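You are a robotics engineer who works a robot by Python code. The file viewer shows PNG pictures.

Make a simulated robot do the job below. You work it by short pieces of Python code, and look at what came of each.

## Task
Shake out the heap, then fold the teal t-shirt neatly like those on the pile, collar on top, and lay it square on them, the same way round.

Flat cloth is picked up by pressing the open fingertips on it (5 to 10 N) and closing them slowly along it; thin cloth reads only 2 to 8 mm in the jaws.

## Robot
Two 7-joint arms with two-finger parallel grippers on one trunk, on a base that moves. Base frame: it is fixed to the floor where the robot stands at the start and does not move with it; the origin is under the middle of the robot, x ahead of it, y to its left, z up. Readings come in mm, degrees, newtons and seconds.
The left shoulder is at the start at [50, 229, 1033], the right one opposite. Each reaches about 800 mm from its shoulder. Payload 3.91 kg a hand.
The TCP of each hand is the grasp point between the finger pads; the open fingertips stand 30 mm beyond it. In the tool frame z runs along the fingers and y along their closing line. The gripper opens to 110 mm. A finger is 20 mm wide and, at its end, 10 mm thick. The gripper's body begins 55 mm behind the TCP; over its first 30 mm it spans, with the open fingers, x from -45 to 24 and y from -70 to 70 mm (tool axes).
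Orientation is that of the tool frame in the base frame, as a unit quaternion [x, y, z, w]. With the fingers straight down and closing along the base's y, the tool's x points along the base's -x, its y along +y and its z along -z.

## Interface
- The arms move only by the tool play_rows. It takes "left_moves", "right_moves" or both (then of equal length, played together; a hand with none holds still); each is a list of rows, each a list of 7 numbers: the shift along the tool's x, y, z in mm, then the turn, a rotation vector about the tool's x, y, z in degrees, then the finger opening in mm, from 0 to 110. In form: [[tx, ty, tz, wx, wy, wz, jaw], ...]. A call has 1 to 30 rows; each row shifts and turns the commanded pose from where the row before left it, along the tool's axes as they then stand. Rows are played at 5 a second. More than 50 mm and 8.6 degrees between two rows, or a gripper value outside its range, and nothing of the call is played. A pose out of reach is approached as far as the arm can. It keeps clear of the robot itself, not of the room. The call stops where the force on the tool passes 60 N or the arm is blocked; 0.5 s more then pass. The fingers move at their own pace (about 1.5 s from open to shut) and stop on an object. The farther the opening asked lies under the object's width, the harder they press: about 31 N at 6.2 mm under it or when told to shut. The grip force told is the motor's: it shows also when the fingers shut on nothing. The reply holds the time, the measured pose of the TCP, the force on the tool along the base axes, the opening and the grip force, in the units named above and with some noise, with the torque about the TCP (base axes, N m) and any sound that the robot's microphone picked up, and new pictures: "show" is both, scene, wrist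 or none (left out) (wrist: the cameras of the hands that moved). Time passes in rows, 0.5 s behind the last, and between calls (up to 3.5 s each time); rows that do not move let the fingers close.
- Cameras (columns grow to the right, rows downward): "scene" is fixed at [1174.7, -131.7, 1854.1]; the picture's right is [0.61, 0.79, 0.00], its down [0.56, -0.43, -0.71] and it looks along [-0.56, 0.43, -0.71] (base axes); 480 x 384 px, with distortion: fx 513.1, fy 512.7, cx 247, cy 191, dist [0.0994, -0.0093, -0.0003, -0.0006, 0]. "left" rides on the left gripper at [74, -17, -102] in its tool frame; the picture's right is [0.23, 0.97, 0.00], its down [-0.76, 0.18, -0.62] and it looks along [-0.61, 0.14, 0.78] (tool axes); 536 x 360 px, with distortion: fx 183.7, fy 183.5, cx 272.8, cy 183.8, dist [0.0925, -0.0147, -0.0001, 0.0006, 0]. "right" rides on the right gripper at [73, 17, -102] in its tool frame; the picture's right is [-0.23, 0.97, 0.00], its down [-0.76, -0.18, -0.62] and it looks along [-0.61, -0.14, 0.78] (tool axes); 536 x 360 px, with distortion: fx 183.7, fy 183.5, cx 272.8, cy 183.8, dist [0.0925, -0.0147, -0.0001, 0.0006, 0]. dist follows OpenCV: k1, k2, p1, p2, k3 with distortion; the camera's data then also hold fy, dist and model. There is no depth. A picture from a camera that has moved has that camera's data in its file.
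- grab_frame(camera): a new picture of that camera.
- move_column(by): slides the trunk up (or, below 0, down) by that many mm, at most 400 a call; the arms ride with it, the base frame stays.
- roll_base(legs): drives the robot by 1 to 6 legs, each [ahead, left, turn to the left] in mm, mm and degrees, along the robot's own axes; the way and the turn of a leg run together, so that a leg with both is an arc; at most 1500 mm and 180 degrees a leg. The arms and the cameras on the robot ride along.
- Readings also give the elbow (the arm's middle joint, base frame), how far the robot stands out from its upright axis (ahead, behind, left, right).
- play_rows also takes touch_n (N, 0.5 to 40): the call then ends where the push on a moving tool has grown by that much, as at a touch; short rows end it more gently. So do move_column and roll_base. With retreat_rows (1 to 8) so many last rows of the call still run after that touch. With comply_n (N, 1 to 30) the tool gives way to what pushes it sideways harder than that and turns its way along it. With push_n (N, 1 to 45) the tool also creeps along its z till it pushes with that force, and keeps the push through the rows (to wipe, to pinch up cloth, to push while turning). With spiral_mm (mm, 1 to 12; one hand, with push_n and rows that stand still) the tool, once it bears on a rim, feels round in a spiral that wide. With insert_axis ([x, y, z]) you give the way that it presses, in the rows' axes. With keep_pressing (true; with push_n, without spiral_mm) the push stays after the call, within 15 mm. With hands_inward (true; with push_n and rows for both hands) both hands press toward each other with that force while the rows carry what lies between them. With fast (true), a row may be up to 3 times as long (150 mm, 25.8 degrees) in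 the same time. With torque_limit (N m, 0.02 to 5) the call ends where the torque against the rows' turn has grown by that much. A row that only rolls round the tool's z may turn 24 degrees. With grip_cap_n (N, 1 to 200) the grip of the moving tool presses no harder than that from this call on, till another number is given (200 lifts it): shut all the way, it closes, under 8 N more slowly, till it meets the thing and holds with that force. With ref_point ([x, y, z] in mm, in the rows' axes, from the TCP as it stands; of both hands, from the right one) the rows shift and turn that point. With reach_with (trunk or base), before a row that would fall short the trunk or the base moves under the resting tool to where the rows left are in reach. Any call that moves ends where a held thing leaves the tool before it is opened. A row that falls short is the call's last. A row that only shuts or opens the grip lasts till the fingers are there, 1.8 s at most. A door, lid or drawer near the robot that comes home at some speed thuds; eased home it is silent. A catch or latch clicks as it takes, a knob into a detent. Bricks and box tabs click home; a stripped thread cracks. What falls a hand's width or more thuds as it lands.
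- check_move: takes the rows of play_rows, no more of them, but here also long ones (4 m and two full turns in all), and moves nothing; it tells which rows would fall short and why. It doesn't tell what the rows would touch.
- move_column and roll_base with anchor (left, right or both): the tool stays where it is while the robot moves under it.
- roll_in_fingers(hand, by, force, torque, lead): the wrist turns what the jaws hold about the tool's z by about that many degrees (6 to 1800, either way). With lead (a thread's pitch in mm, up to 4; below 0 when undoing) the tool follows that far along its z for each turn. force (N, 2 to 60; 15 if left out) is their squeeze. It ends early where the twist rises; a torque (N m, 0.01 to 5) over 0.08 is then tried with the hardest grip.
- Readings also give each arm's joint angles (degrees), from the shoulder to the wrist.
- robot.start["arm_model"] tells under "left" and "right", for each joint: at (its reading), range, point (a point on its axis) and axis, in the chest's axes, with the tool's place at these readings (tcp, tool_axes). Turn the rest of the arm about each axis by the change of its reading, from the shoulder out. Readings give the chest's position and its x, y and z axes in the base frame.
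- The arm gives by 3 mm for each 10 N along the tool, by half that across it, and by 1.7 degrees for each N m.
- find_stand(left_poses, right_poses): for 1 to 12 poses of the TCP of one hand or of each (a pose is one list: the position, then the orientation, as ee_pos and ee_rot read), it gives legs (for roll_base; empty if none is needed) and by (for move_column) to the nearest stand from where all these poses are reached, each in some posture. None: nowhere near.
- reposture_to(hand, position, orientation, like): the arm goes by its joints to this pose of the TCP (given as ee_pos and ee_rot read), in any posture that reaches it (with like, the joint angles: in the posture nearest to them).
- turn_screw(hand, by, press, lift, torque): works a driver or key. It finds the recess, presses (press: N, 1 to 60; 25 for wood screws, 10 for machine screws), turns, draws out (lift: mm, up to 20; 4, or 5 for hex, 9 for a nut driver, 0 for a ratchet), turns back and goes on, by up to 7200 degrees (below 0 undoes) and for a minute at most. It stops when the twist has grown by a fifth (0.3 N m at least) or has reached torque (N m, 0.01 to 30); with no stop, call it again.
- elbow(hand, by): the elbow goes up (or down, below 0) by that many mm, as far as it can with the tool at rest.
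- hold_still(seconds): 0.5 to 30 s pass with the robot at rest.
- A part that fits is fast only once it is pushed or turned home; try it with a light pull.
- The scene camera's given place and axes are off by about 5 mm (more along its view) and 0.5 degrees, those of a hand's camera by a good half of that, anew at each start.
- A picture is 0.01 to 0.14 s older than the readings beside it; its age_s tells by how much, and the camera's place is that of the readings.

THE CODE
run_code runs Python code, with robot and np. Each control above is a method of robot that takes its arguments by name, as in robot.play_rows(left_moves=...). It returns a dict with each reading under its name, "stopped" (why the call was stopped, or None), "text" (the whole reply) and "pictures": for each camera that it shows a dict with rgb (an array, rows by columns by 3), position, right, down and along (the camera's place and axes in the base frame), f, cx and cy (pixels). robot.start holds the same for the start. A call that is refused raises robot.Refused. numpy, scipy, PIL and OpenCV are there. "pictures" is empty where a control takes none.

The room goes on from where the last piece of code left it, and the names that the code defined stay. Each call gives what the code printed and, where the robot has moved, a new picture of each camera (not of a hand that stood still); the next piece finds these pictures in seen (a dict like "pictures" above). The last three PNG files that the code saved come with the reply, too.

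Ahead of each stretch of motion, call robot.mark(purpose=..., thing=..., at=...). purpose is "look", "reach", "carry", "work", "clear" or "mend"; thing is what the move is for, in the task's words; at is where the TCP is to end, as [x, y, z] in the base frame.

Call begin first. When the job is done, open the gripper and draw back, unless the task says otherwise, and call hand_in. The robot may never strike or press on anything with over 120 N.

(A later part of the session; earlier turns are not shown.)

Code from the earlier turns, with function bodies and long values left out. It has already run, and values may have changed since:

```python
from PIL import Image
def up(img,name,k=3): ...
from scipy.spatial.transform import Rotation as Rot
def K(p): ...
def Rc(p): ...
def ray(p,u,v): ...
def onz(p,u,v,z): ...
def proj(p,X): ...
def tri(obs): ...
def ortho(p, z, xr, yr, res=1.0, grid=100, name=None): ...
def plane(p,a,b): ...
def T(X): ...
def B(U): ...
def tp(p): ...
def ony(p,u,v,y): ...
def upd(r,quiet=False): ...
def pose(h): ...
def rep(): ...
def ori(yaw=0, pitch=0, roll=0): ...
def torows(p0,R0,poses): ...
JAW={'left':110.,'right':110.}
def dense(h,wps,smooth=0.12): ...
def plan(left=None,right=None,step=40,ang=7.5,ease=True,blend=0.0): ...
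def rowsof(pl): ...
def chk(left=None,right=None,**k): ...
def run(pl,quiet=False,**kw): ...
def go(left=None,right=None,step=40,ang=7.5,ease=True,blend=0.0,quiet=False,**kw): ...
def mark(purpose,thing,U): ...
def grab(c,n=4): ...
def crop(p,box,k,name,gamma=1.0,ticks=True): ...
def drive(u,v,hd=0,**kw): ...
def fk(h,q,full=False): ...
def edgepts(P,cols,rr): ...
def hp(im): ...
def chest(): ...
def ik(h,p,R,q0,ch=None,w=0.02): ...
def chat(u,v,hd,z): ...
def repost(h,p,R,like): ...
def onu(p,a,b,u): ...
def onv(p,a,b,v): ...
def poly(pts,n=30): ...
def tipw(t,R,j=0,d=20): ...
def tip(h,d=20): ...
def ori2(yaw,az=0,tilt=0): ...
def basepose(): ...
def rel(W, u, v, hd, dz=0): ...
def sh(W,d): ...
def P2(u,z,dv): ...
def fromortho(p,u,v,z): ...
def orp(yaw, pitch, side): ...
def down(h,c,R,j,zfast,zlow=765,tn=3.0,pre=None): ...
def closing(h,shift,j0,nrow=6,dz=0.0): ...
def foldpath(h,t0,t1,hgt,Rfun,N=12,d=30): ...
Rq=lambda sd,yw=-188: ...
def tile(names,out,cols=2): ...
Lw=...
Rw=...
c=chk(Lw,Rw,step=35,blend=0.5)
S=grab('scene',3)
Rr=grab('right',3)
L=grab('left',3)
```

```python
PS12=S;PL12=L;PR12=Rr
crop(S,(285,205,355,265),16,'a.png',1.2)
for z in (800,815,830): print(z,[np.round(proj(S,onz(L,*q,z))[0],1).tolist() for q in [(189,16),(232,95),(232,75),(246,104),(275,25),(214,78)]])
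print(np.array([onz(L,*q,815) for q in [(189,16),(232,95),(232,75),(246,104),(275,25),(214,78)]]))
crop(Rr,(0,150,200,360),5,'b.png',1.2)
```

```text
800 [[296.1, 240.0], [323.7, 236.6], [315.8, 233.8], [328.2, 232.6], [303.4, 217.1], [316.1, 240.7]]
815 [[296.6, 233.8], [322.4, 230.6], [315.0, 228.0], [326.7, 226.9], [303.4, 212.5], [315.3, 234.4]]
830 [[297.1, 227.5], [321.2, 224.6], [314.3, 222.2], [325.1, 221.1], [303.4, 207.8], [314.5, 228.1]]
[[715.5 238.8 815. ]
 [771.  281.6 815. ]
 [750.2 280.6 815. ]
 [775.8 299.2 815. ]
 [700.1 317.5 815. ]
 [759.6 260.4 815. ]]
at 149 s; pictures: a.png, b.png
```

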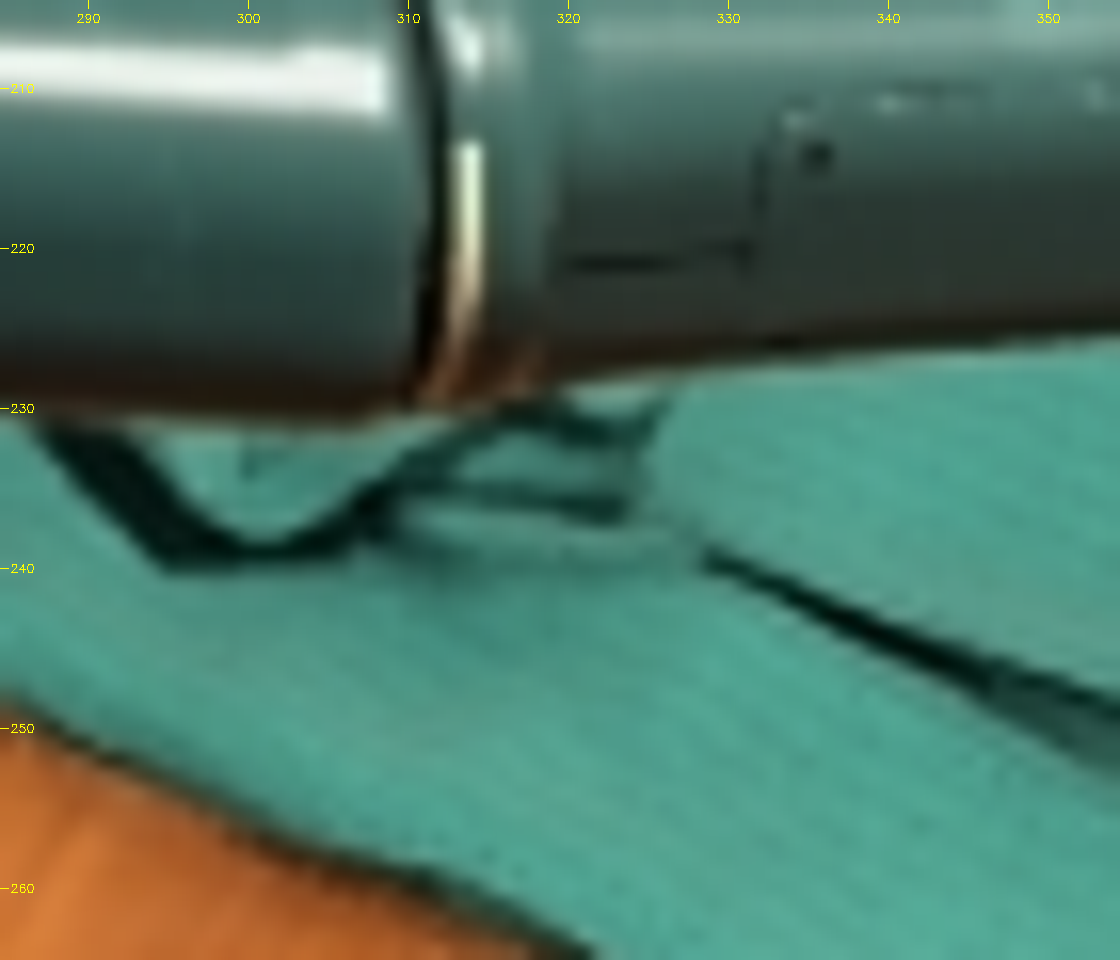

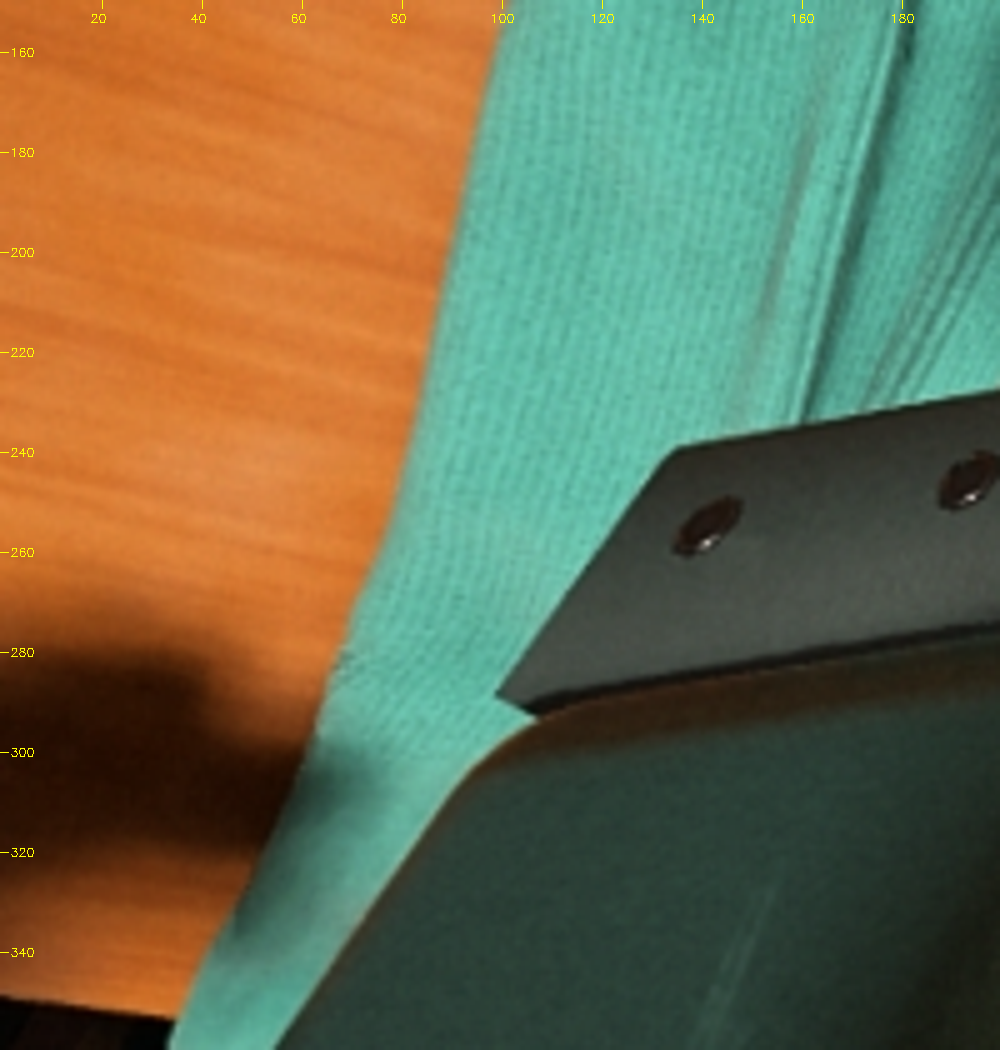

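```python
mark('reach','teal t-shirt',[648,297,815])
r=drive(345,285)
S=grab('scene',3);L=grab('left',3);Rr=grab('right',2)
ortho(L,793,(570,900),(150,450),0.3,50,'a.png');ortho(S,790,(540,1130),(100,520),0.5,50,'b.png');
```

```text
t 150.3 stopped None | base [347.8 287.8] -0.1 chest z 1022.7
  left [702.9 235.4 939.3] z [0.17, -0.18, -0.97] y [0.01, 0.98, -0.18] F [-0.3 -0.1 -0.2] w 30.4 g 0.0 q [112.0, 13.7, -91.7, 110.1, 100.2, -77.0, 97.1] el [ 679.5  568.3 1137. ]
  right [973.3  74.5 912.8] z [0.38, 0.08, -0.92] y [0.59, -0.79, 0.17] F [-0.2  0.1  0.1] w 36.3 g 0.0 q [110.0, 34.2, -111.5, 74.3, -81.6, 64.6, 0.2] el [ 648.1 -102.2 1107.1]
at 150 s; pictures: scene, right, left, a.png, b.png
```

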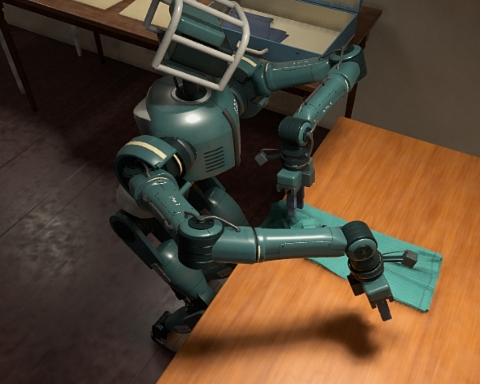

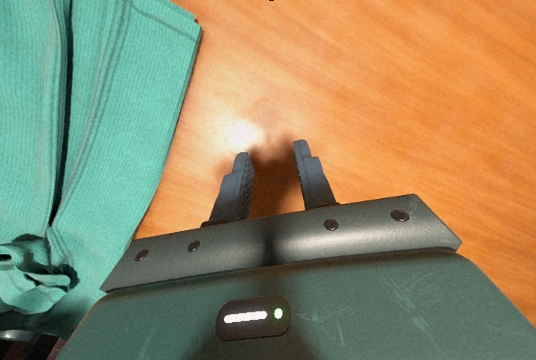

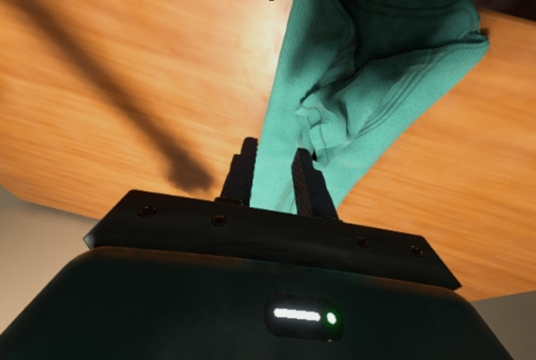

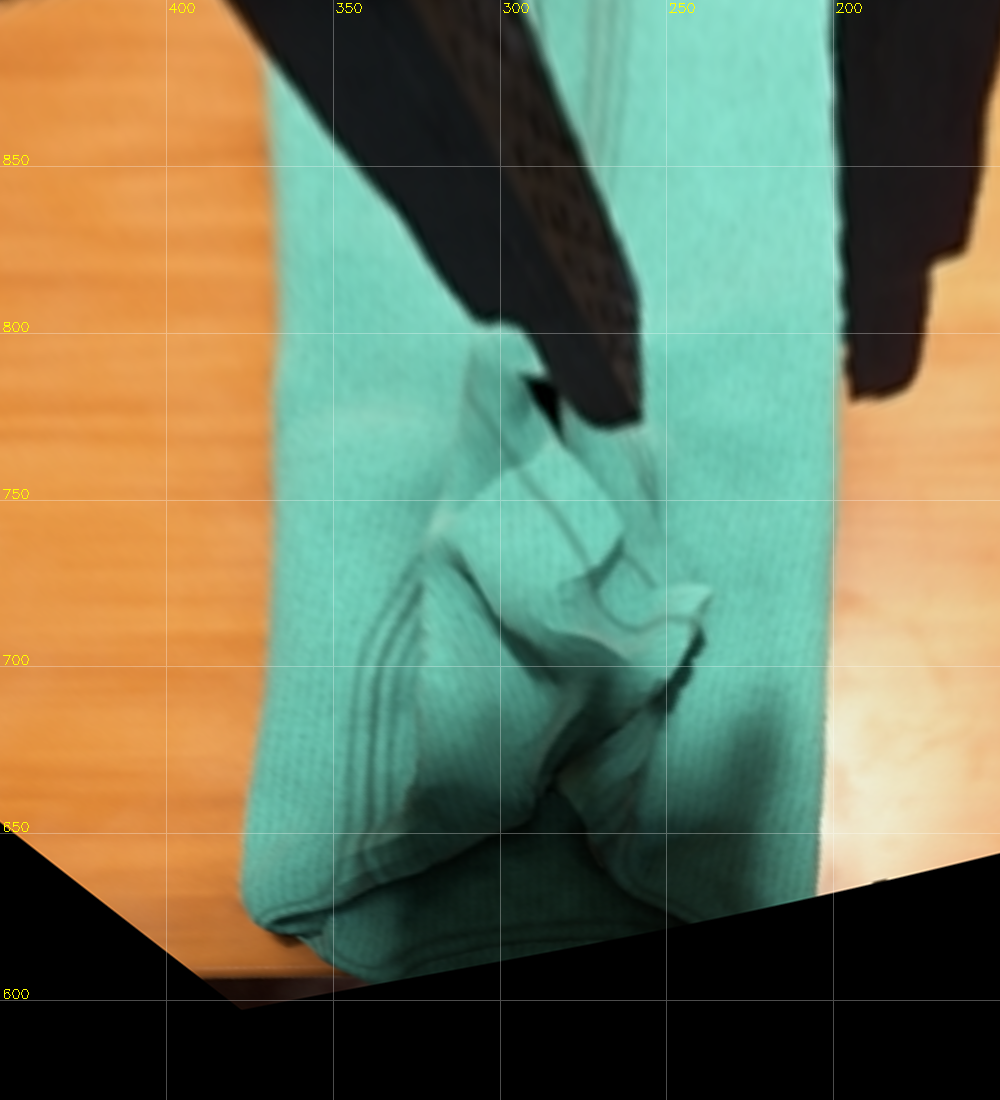

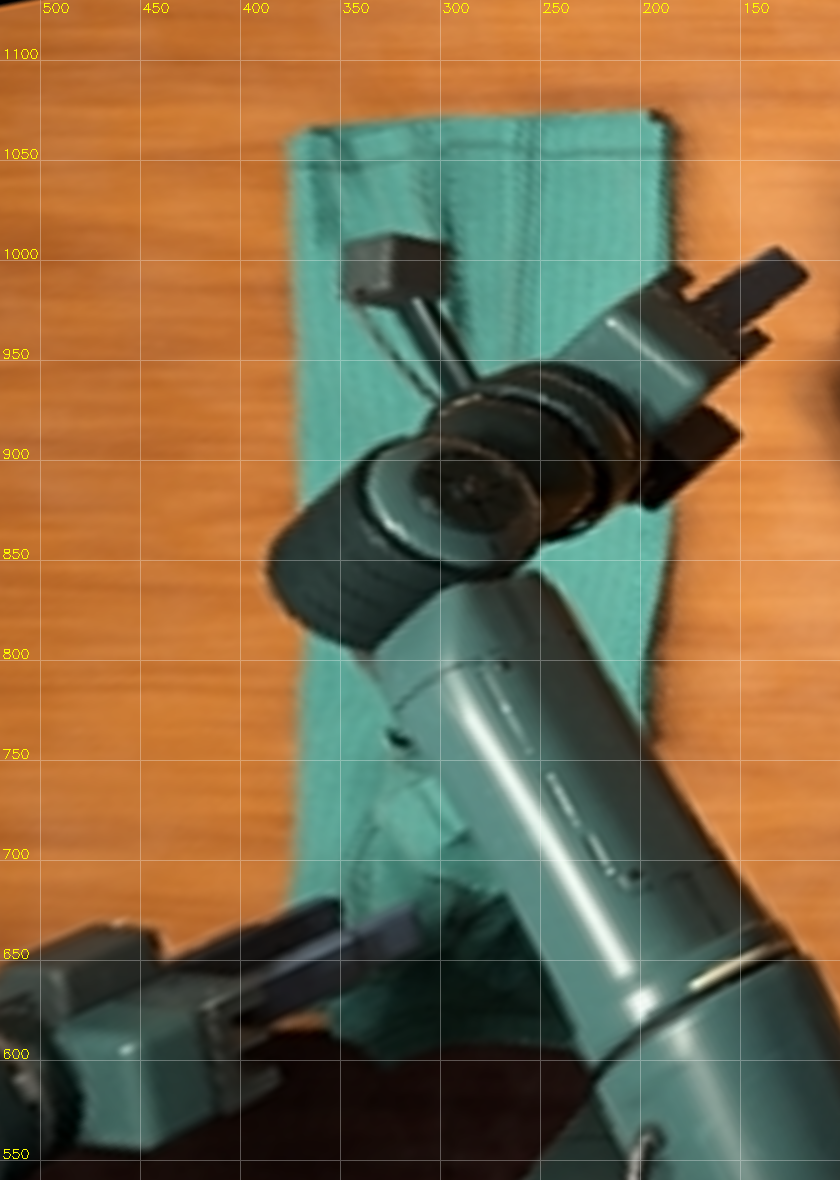

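```python
PL13=L
Rd=orp(0,0,0)
c=chk([tipw([812,284,850],Rd,100,30),tipw([812,284,780],Rd,100,30),tipw([772,284,785],Rd,100,30)],None)
if 'every row' in c['text']:
    mark('work','slide the teal t-shirt to the table edge',[774,284,820])
    r=go([tipw([800,280,870],Rd,90,30),tipw([812,284,803],Rd,100,30)],None,step=28,blend=0.8,quiet=True)
    r=go([tipw([812,284,775],Rd,100,30)],None,step=2.5,ease=False,touch_n=4,quiet=True);print(tip('left',30),r['stopped'])
    p,R=pose('left')
    r=go([(p+[-18,0,0],R,100)],None,step=6,push_n=4)
    S=grab('scene',2);ortho(S,790,(520,1130),(100,520),0.5,50,'b.png')
    L=grab('left',1);crop(L,(60,0,480,230),3,'a.png',0.8)
```

```text
every row is in reach
[811.3 283.1 786.9] stopped in row 9 (left hand): the force on the tool changed by as much as was asked; the commanded pose now lies on the row's line, as far along as the tool got
t 156.3 stopped None | base [347.6 287.4] -0.1 chest z 1021.8
  left [795.1 284.  816.4] z [0.01, -0.0, -1.0] y [-0.0, 1.0, -0.0] F [ 1.6 -0.3  3.9] w 99.8 g 0.0 q [97.6, 13.0, -102.3, 89.7, 97.2, -79.4, 75.4] el [ 699.9  565.  1058. ]
  right [973.2  74.1 912.6] z [0.38, 0.08, -0.92] y [0.59, -0.79, 0.17] F [-0.4 -0.2 -0.3] w 36.3 g 0.2 q [110.0, 34.2, -111.5, 74.3, -81.6, 64.7, 0.2] el [ 648.2 -102.3 1106.1]
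["left joints allow a turn about the tool's z of: [240.0, -100.0]"]
at 156 s; pictures: scene, left, b.png, a.png
```

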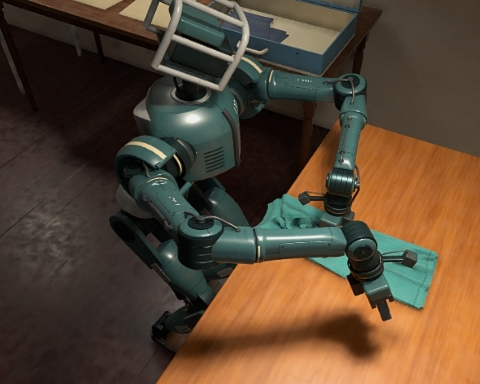

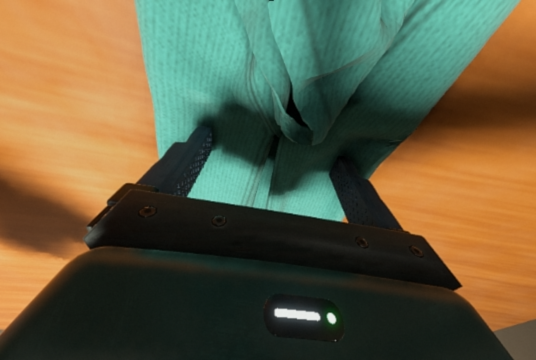

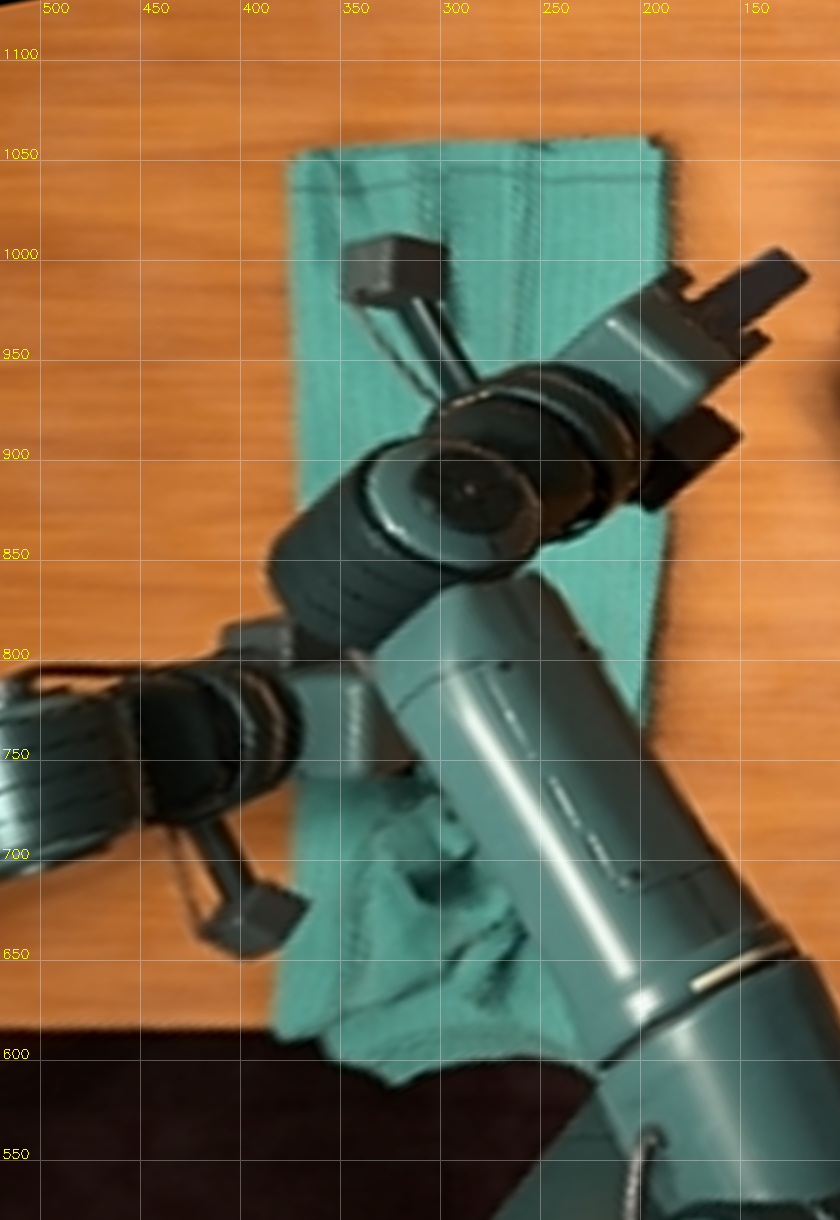

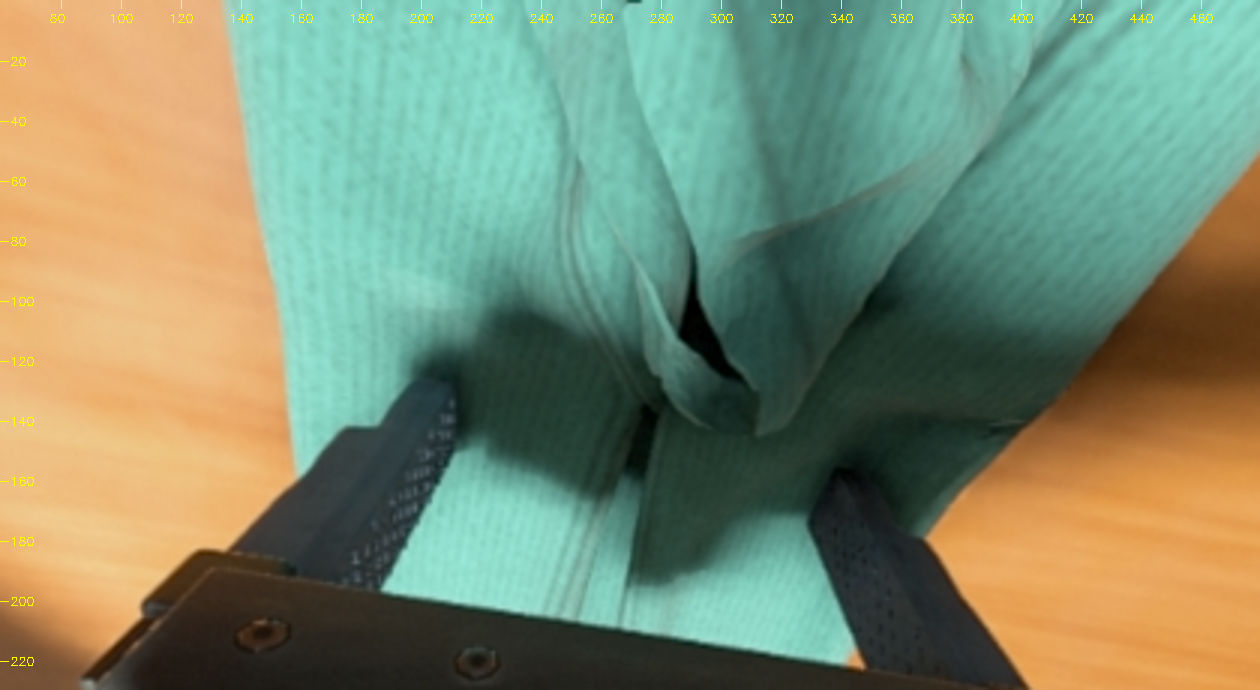

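```python
p,R=pose('left')
r=go([(p+[-28,0,0],R,100)],None,step=7,push_n=4,quiet=True)
def corner_ori(yaw,az,tilt,d,roll):
    # lean by tilt toward az, and a little toward -d so that the outer finger stands lower
    d=np.array([d[0],d[1],0.]); ax=np.cross(d,[0,0,-1.])
    return Rot.from_rotvec(ax*np.radians(roll)).as_matrix()@ori2(yaw,az,tilt)
dL=np.array([0.819,0.574,0]);dR=np.array([0.819,-0.574,0])
aL=np.array([0.574,-0.819,0]);aR=np.array([0.574,0.819,0])
RcL=corner_ori(-55,-55,28,dL,8);RcR=corner_ori(-125,55,28,dR,8)
print(RcL[:,2].round(2),RcL[:,1].round(2),RcR[:,2].round(2),RcR[:,1].round(2))
cL=np.array([1028,376,0])-10*dL+7*aL;cR=np.array([1035,186,0])-10*dR+7*aR
p,R=pose('left')
Lw=[(p+[10,0,55],R,80),tipw(cL+[-10,10,860],RcL,44,30)]
pr,Rr_=pose('right')
Rw=[(pr+[10,10,0],Rr_,40),tipw(cR+[-10,-10,860],RcR,44,30)]
c=chk(Lw+[tipw(cL+[0,0,780],RcL,44,30)],Rw+[tipw(cR+[0,0,780],RcR,44,30)],blend=0.8)
if 'every row' in c['text']:
    mark('reach','teal t-shirt hem corners',cL+[0,0,812])
    r=go(Lw,Rw,blend=0.8)
    S=grab('scene',3);L=grab('left',2);Rr=grab('right',2)
    a=ortho(L,788,(940,1100),(150,420),0.3,20);b=ortho(Rr,788,(940,1100),(150,420),0.3,20)
    Image.fromarray(np.vstack([a,b])).save('a.png');ortho(S,790,(520,1130),(100,520),0.5,50,'b.png')
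```

```text
[ 0.2 -0.5 -0.9] [ 0.8  0.6 -0.1] [ 0.2  0.5 -0.9] [ 0.8 -0.6 -0.1]
every row is in reach
t 160.6 stopped None | base [347.6 287.4] -0.1 chest z 1021.6
  left [1008.5  387.8  883.2] z [0.16, -0.46, -0.87] y [0.81, 0.57, -0.15] F [ 0.3  0.3 -0.4] w 45.6 g 0.1 q [90.1, 16.5, -82.7, 41.8, 105.6, -74.7, -30.0] el [ 698.2  583.1 1025.1]
  right [1015.1  174.3  886.2] z [0.17, 0.45, -0.87] y [0.81, -0.57, -0.14] F [-0.   0.2 -1.1] w 43.3 g 0.1 q [94.8, 15.5, -95.7, 38.1, -61.7, 71.7, -34.1] el [ 697.8   -7.5 1045. ]
["left joints allow a turn about the tool's z of: [140.0, -200.0]", "right joints allow a turn about the tool's z of: [210.0, -140.0]"]
at 161 s; pictures: scene, right, left, a.png, b.png
```

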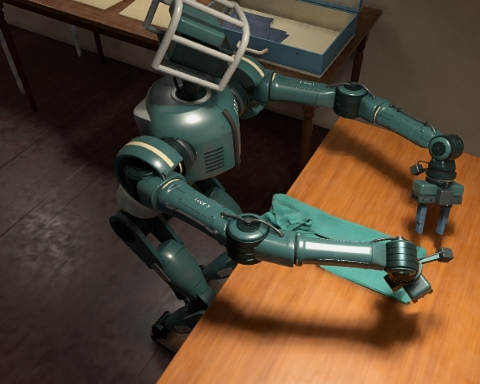

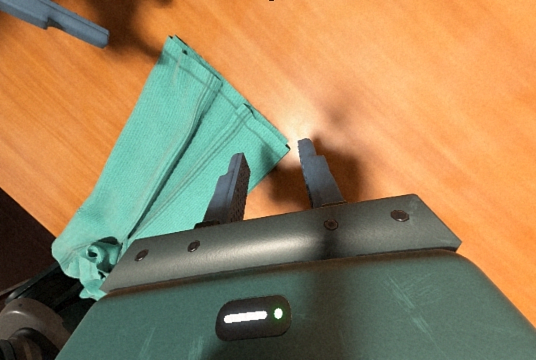

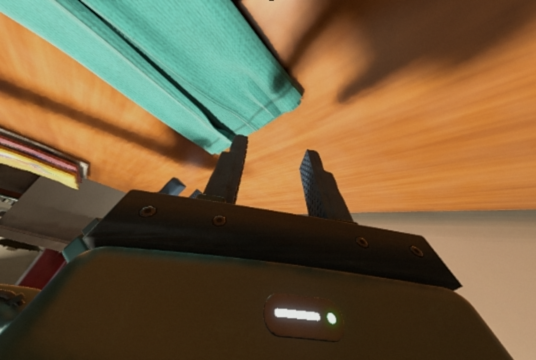

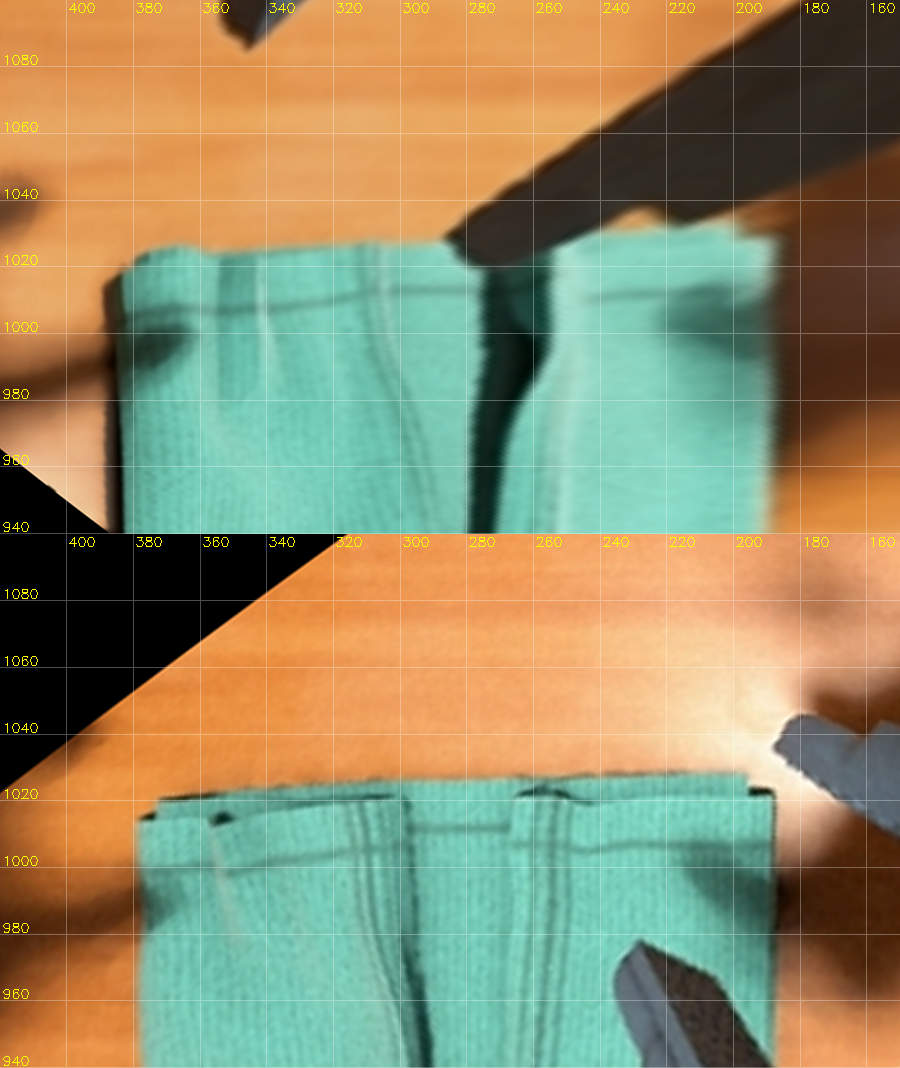

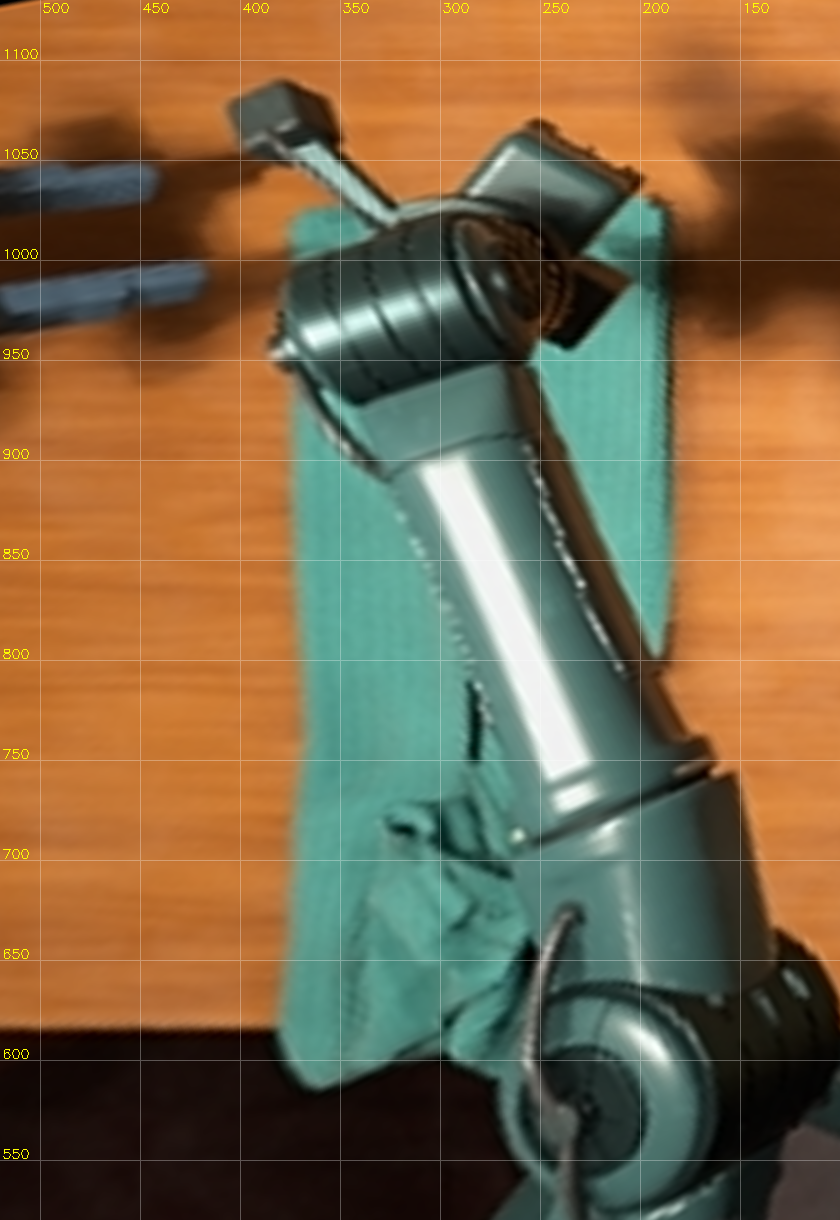

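```python
PS14=S
cL=np.array([1021,382,0])-12*dL+7*aL;cR=np.array([1026,188,0])-12*dR+7*aR
r=go([tipw(cL+[0,0,803],RcL,48,30)],[tipw(cR+[0,0,803],RcR,48,30)],step=25,quiet=True)
for h,c_,R_ in (('left',cL,RcL),('right',cR,RcR)):
    r=go(**{h:[tipw(c_+[0,0,770],R_,48,30)]},step=2.5,ease=False,touch_n=4,quiet=True);print(h,tip(h,30),r['stopped'])
L=grab('left',1);Rr=grab('right',1);crop(L,(180,60,380,220),4,'a1.png',0.7);crop(Rr,(170,60,370,220),4,'a2.png',0.9)
r=run({'left':closing('left',-15*dL,48,8),'right':closing('right',-15*dR,48,8)})
L=grab('left',1);Rr=grab('right',1);crop(L,(180,60,380,220),4,'b1.png',0.7);crop(Rr,(170,60,370,220),4,'b2.png',0.9)
tile(['a1.png','a2.png','b1.png','b2.png'],'a.png')
```

```text
left [1015.6  369.1  790.2] stopped in row 8 (left hand): the force on the tool changed by as much as was asked; the commanded pose now lies on the row's line, as far along as the tool got
right [1020.2  200.1  790.6] stopped in row 8 (right hand): the force on the tool changed by as much as was asked; the commanded pose now lies on the row's line, as far along as the tool got
t 173.3 stopped None | base [347.6 287.4] -0.1 chest z 1021.0
  left [997.7 374.1 817. ] z [0.17, -0.45, -0.88] y [0.81, 0.57, -0.13] F [0.2 0.1 0.7] w 4.3 g 6.4 q [84.6, 18.1, -86.0, 48.0, 104.1, -66.3, -27.4] el [695.2 591.  993.9]
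  right [1002.6  195.8  816.9] z [0.17, 0.45, -0.87] y [0.81, -0.57, -0.14] F [ 0.1 -0.1  0.6] w 2.7 g 31.1 q [88.8, 16.6, -97.0, 44.7, -64.4, 63.2, -31.3] el [ 697.3  -13.7 1011.9]
["left joints allow a turn about the tool's z of: [140.0, -200.0]", "right joints allow a turn about the tool's z of: [210.0, -140.0]"]
at 174 s; pictures: scene, right, left, a.png
```

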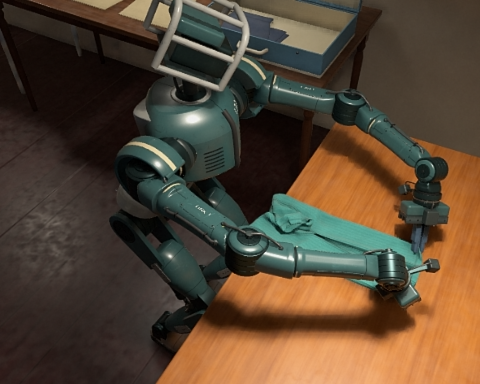

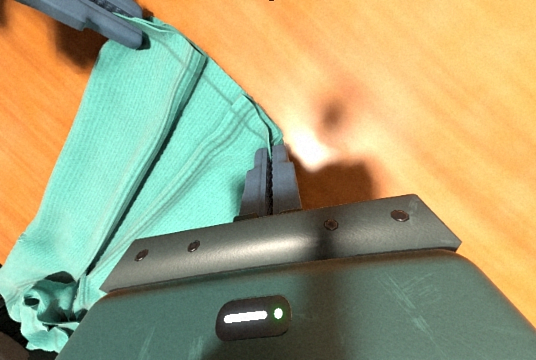

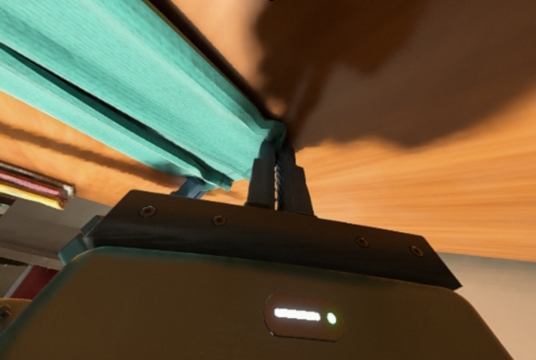

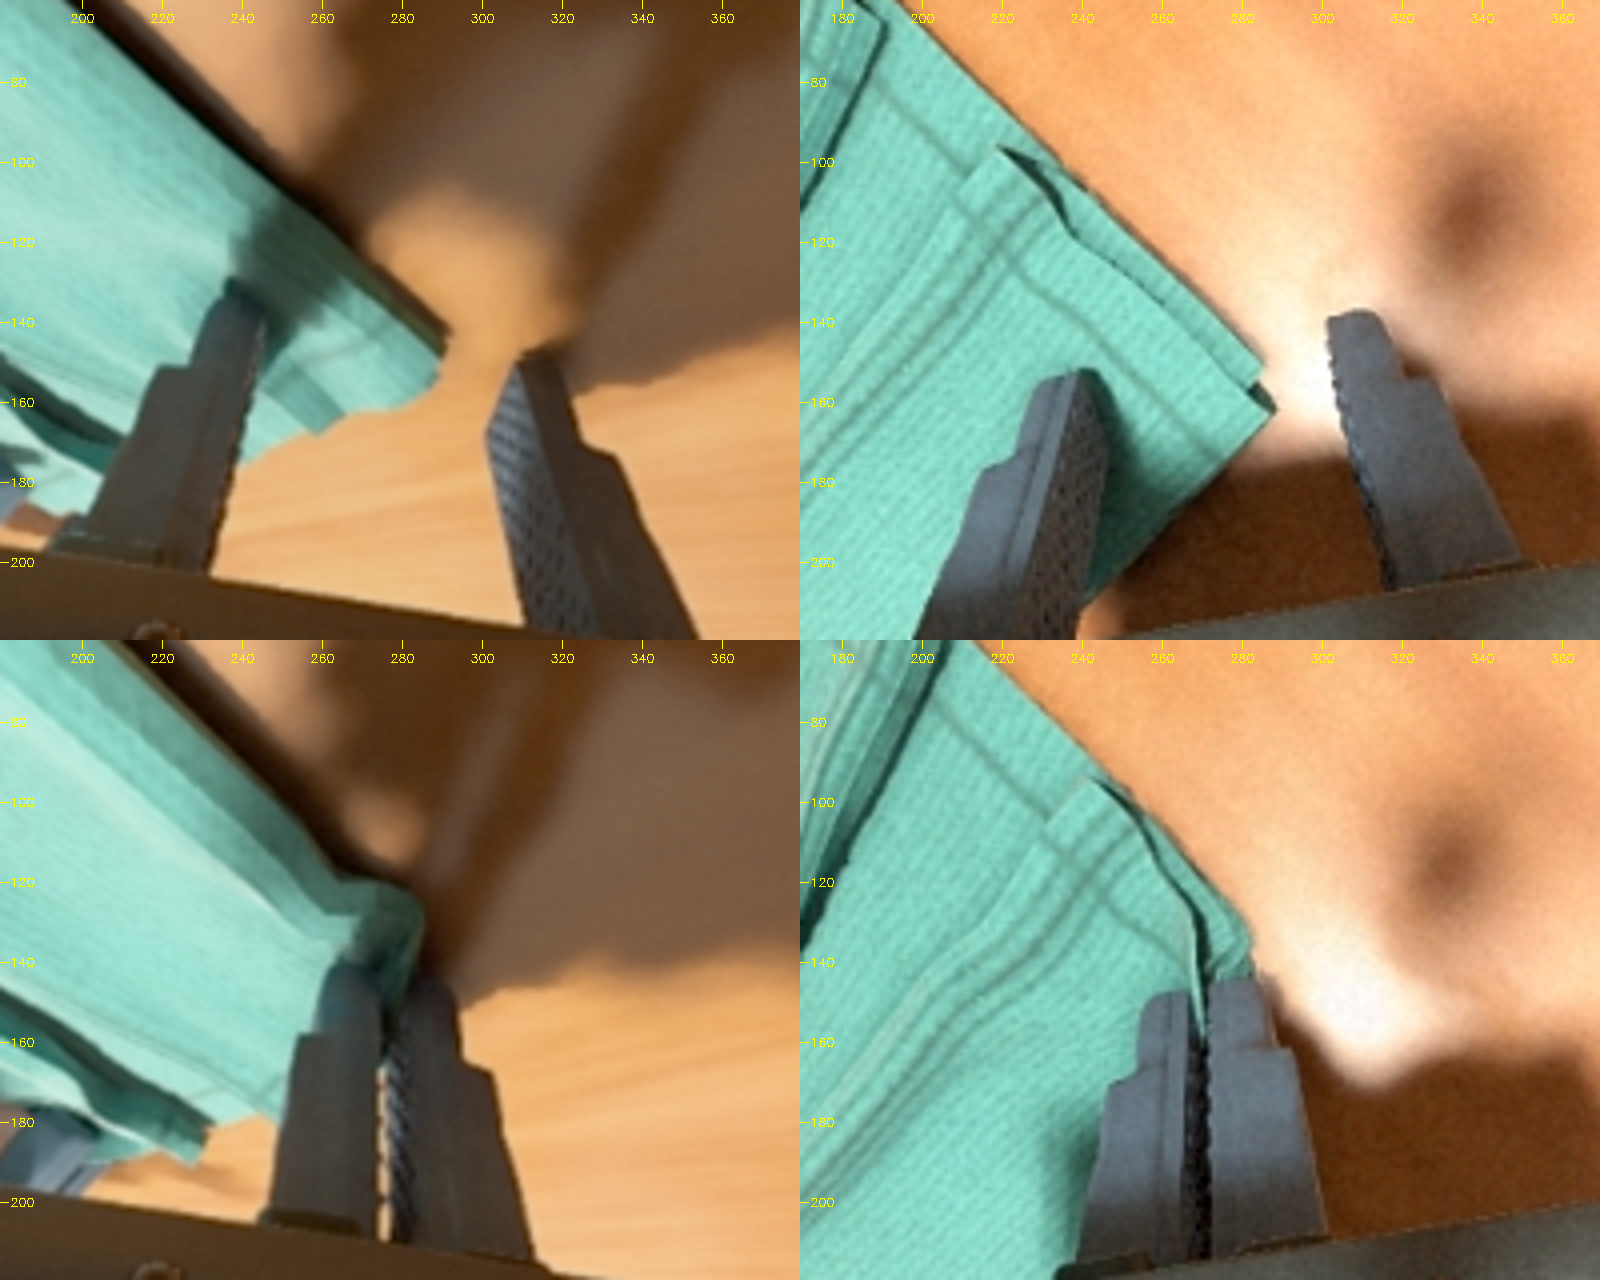

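```python
mark('work','fold the teal t-shirt in half',[600,375,835])
Lw=[tipw([985,361,845],ori2(-62,-62,27),0,30),tipw([945,362,898],ori2(-72,-72,26),0,30),tipw([900,362,928],ori2(-82,-82,25),0,30)]
Rw=[tipw([990,208,845],ori2(-118,62,27),0,30),tipw([949,207,898],ori2(-108,72,26),0,30),tipw([903,207,928],ori2(-98,82,25),0,30)]
c=chk(Lw,Rw,step=28,blend=0.7)
if 'every row' in c['text']:
    r=go(Lw,Rw,step=28,blend=0.7)
    S=grab('scene',2);L=grab('left',2);Rr=grab('right',2)
    crop(S,(245,150,460,325),5,'a.png',1.1);crop(L,(60,0,480,230),3,'b.png',0.7);crop(Rr,(60,0,480,230),3,'c.png',0.9)
```

```text
every row is in reach
t 175.8 stopped None | base [347.6 287.4] -0.1 chest z 1020.6
  left [898.4 374.1 955.3] z [0.06, -0.42, -0.9] y [0.99, 0.14, -0.0] F [ 0.2 -0.1 -0.6] w 4.3 g 5.8 q [97.6, 30.0, -82.4, 75.4, 108.3, -82.1, -34.9] el [ 670.9  652.2 1060.2]
  right [901.4 193.7 954.4] z [0.06, 0.42, -0.91] y [0.99, -0.14, -0.0] F [ 0.3  0.5 -0.1] w 2.7 g 31.6 q [104.1, 30.0, -93.4, 74.5, -63.8, 76.9, -38.4] el [ 665.1  -81.5 1087. ]
["left joints allow a turn about the tool's z of: [130.0, -230.0]", "right joints allow a turn about the tool's z of: [230.0, -130.0]"]
at 176 s; pictures: scene, right, left, a.png, b.png, c.png
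```

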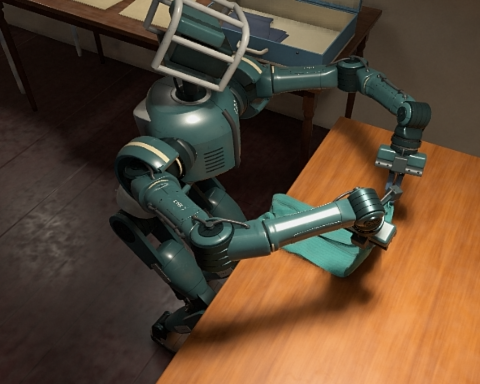

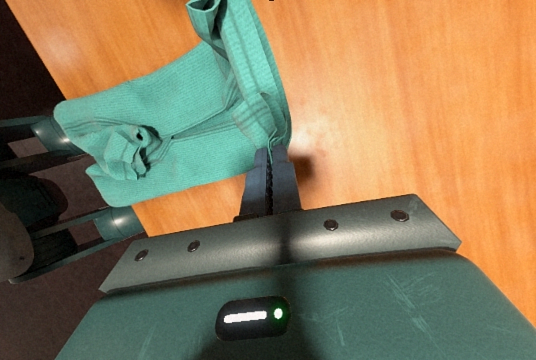

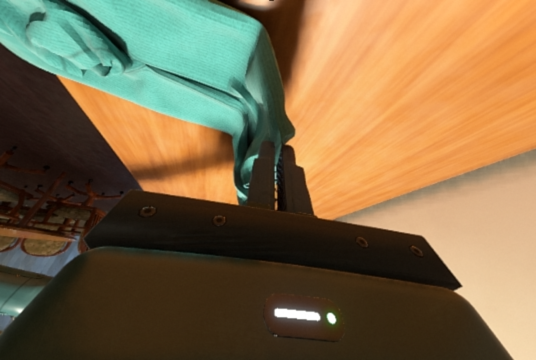

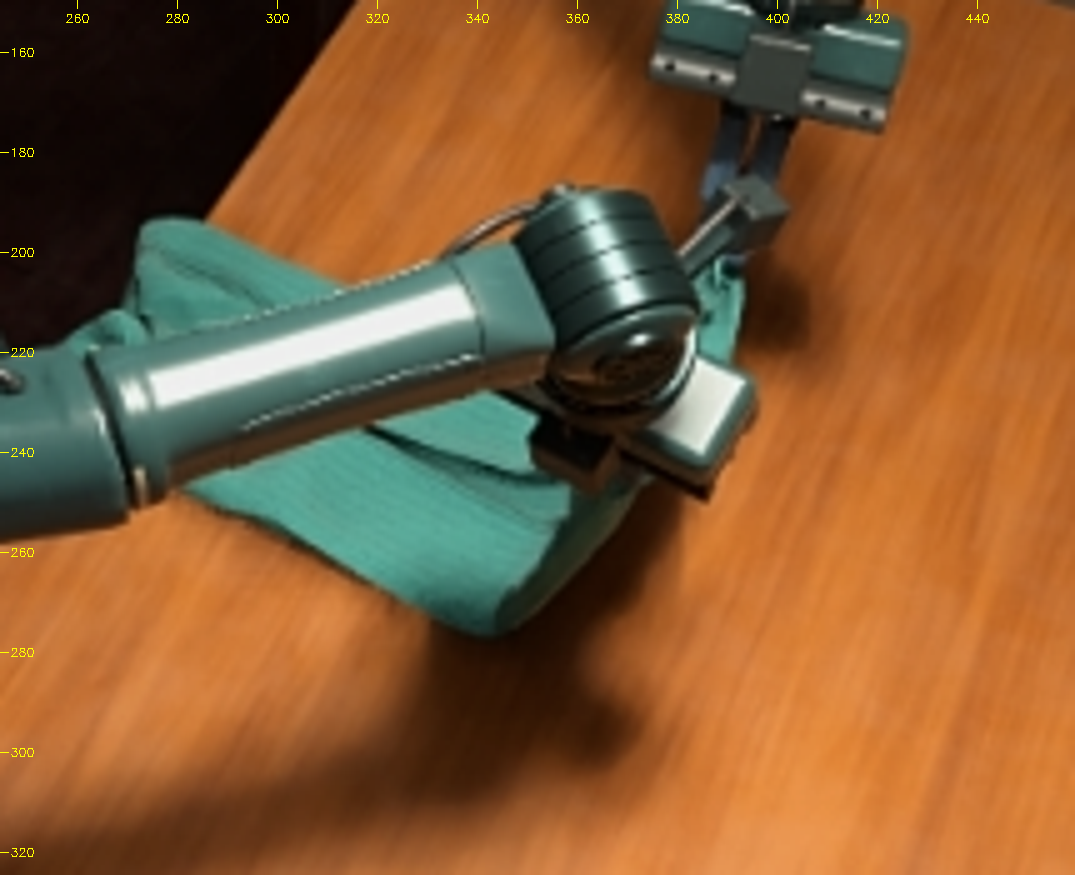

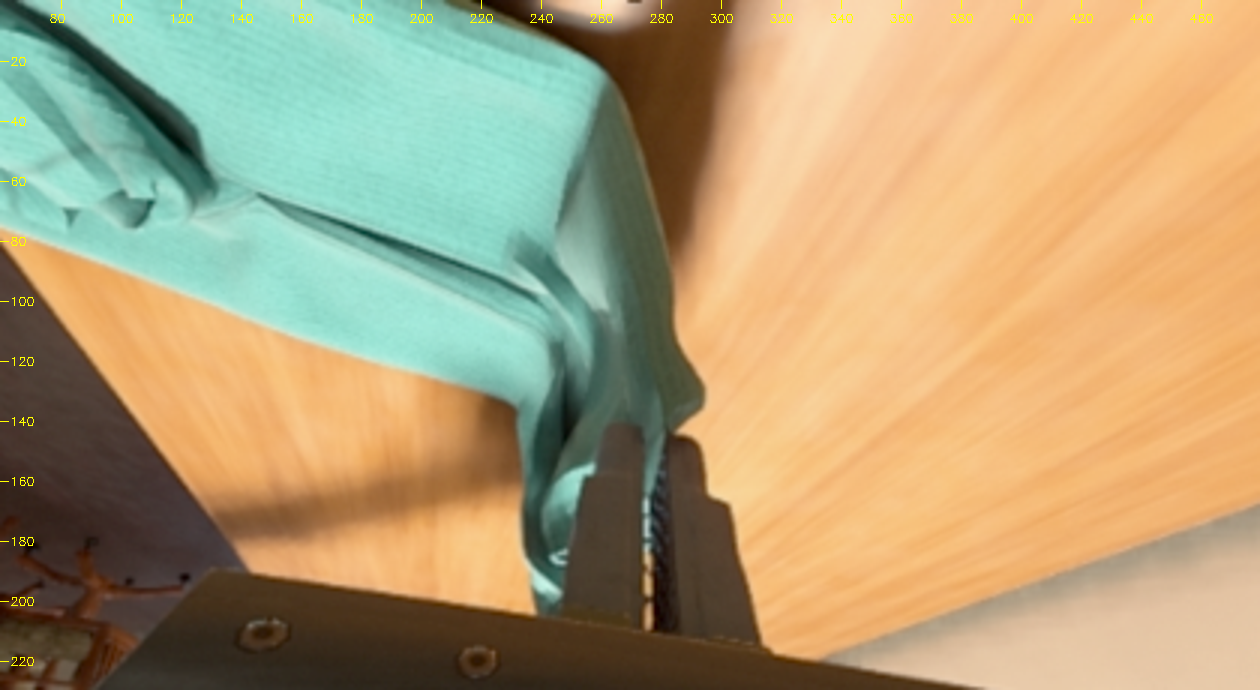

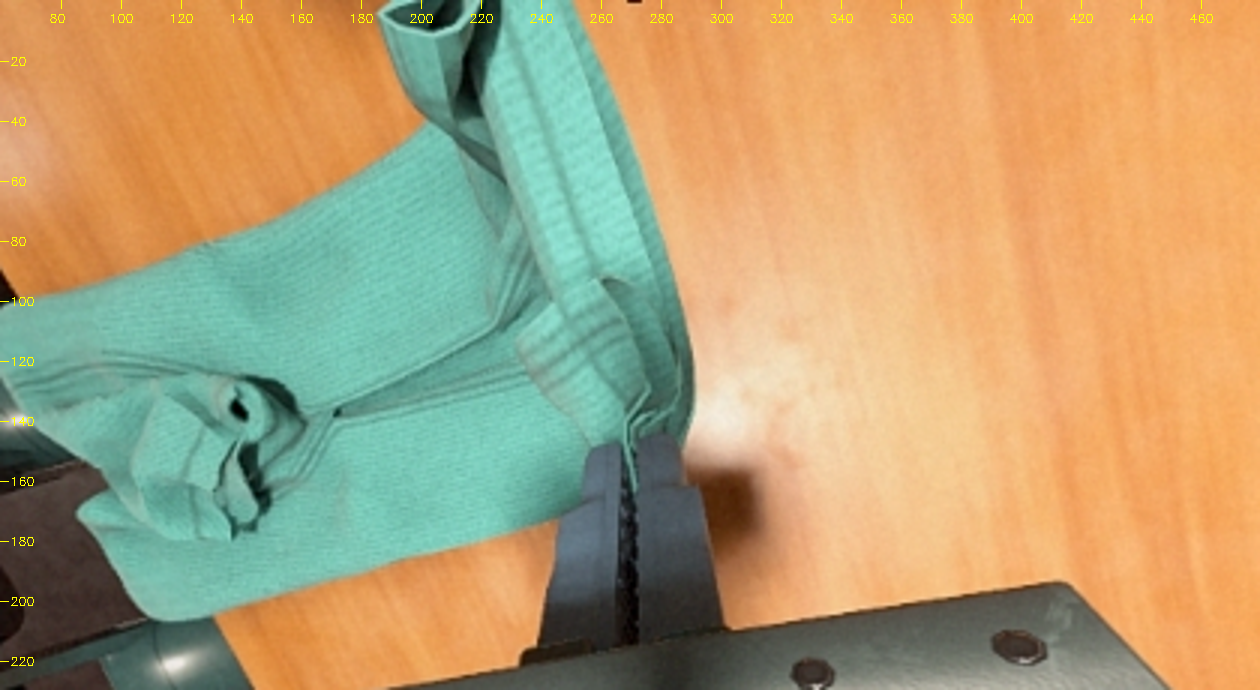

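```python
PR15=Rr;PL15=L
r=drive(222,287)
S=grab('scene',2);L=grab('left',2);Rr=grab('right',2)
ortho(Rr,795,(520,860),(150,430),0.3,50,'a.png');crop(S,(225,150,420,310),6,'b.png',1.1)
Lw=[tipw([710,364,912],ori2(-95,-95,25),0,30),tipw([640,365,868],ori2(-102,-102,24),0,30),tipw([603,366,818],ori2(-108,-108,22),0,30)]
Rw=[tipw([708,208,912],ori2(-85,95,25),0,30),tipw([635,210,868],ori2(-78,102,24),0,30),tipw([596,211,818],ori2(-72,108,22),0,30)]
c=chk(Lw,Rw,step=28,blend=0.7)
```

```text
t 177.4 stopped None | base [216.  285.9] 0.1 chest z 1020.7
  left [773.6 374.8 955.4] z [0.06, -0.42, -0.91] y [0.99, 0.15, 0.0] F [-0.4 -0.2 -0.2] w 4.3 g 5.8 q [97.7, 30.0, -82.5, 75.6, 108.1, -82.0, -34.7] el [ 545.8  651.9 1061.2]
  right [777.4 194.5 954.9] z [0.05, 0.42, -0.91] y [0.99, -0.13, -0.0] F [0.3 0.2 0.3] w 2.7 g 30.9 q [104.1, 30.0, -93.4, 74.4, -63.8, 76.9, -38.3] el [ 542.4  -81.8 1087. ]
every row is in reach
at 178 s; pictures: scene, right, left, a.png, b.png
```

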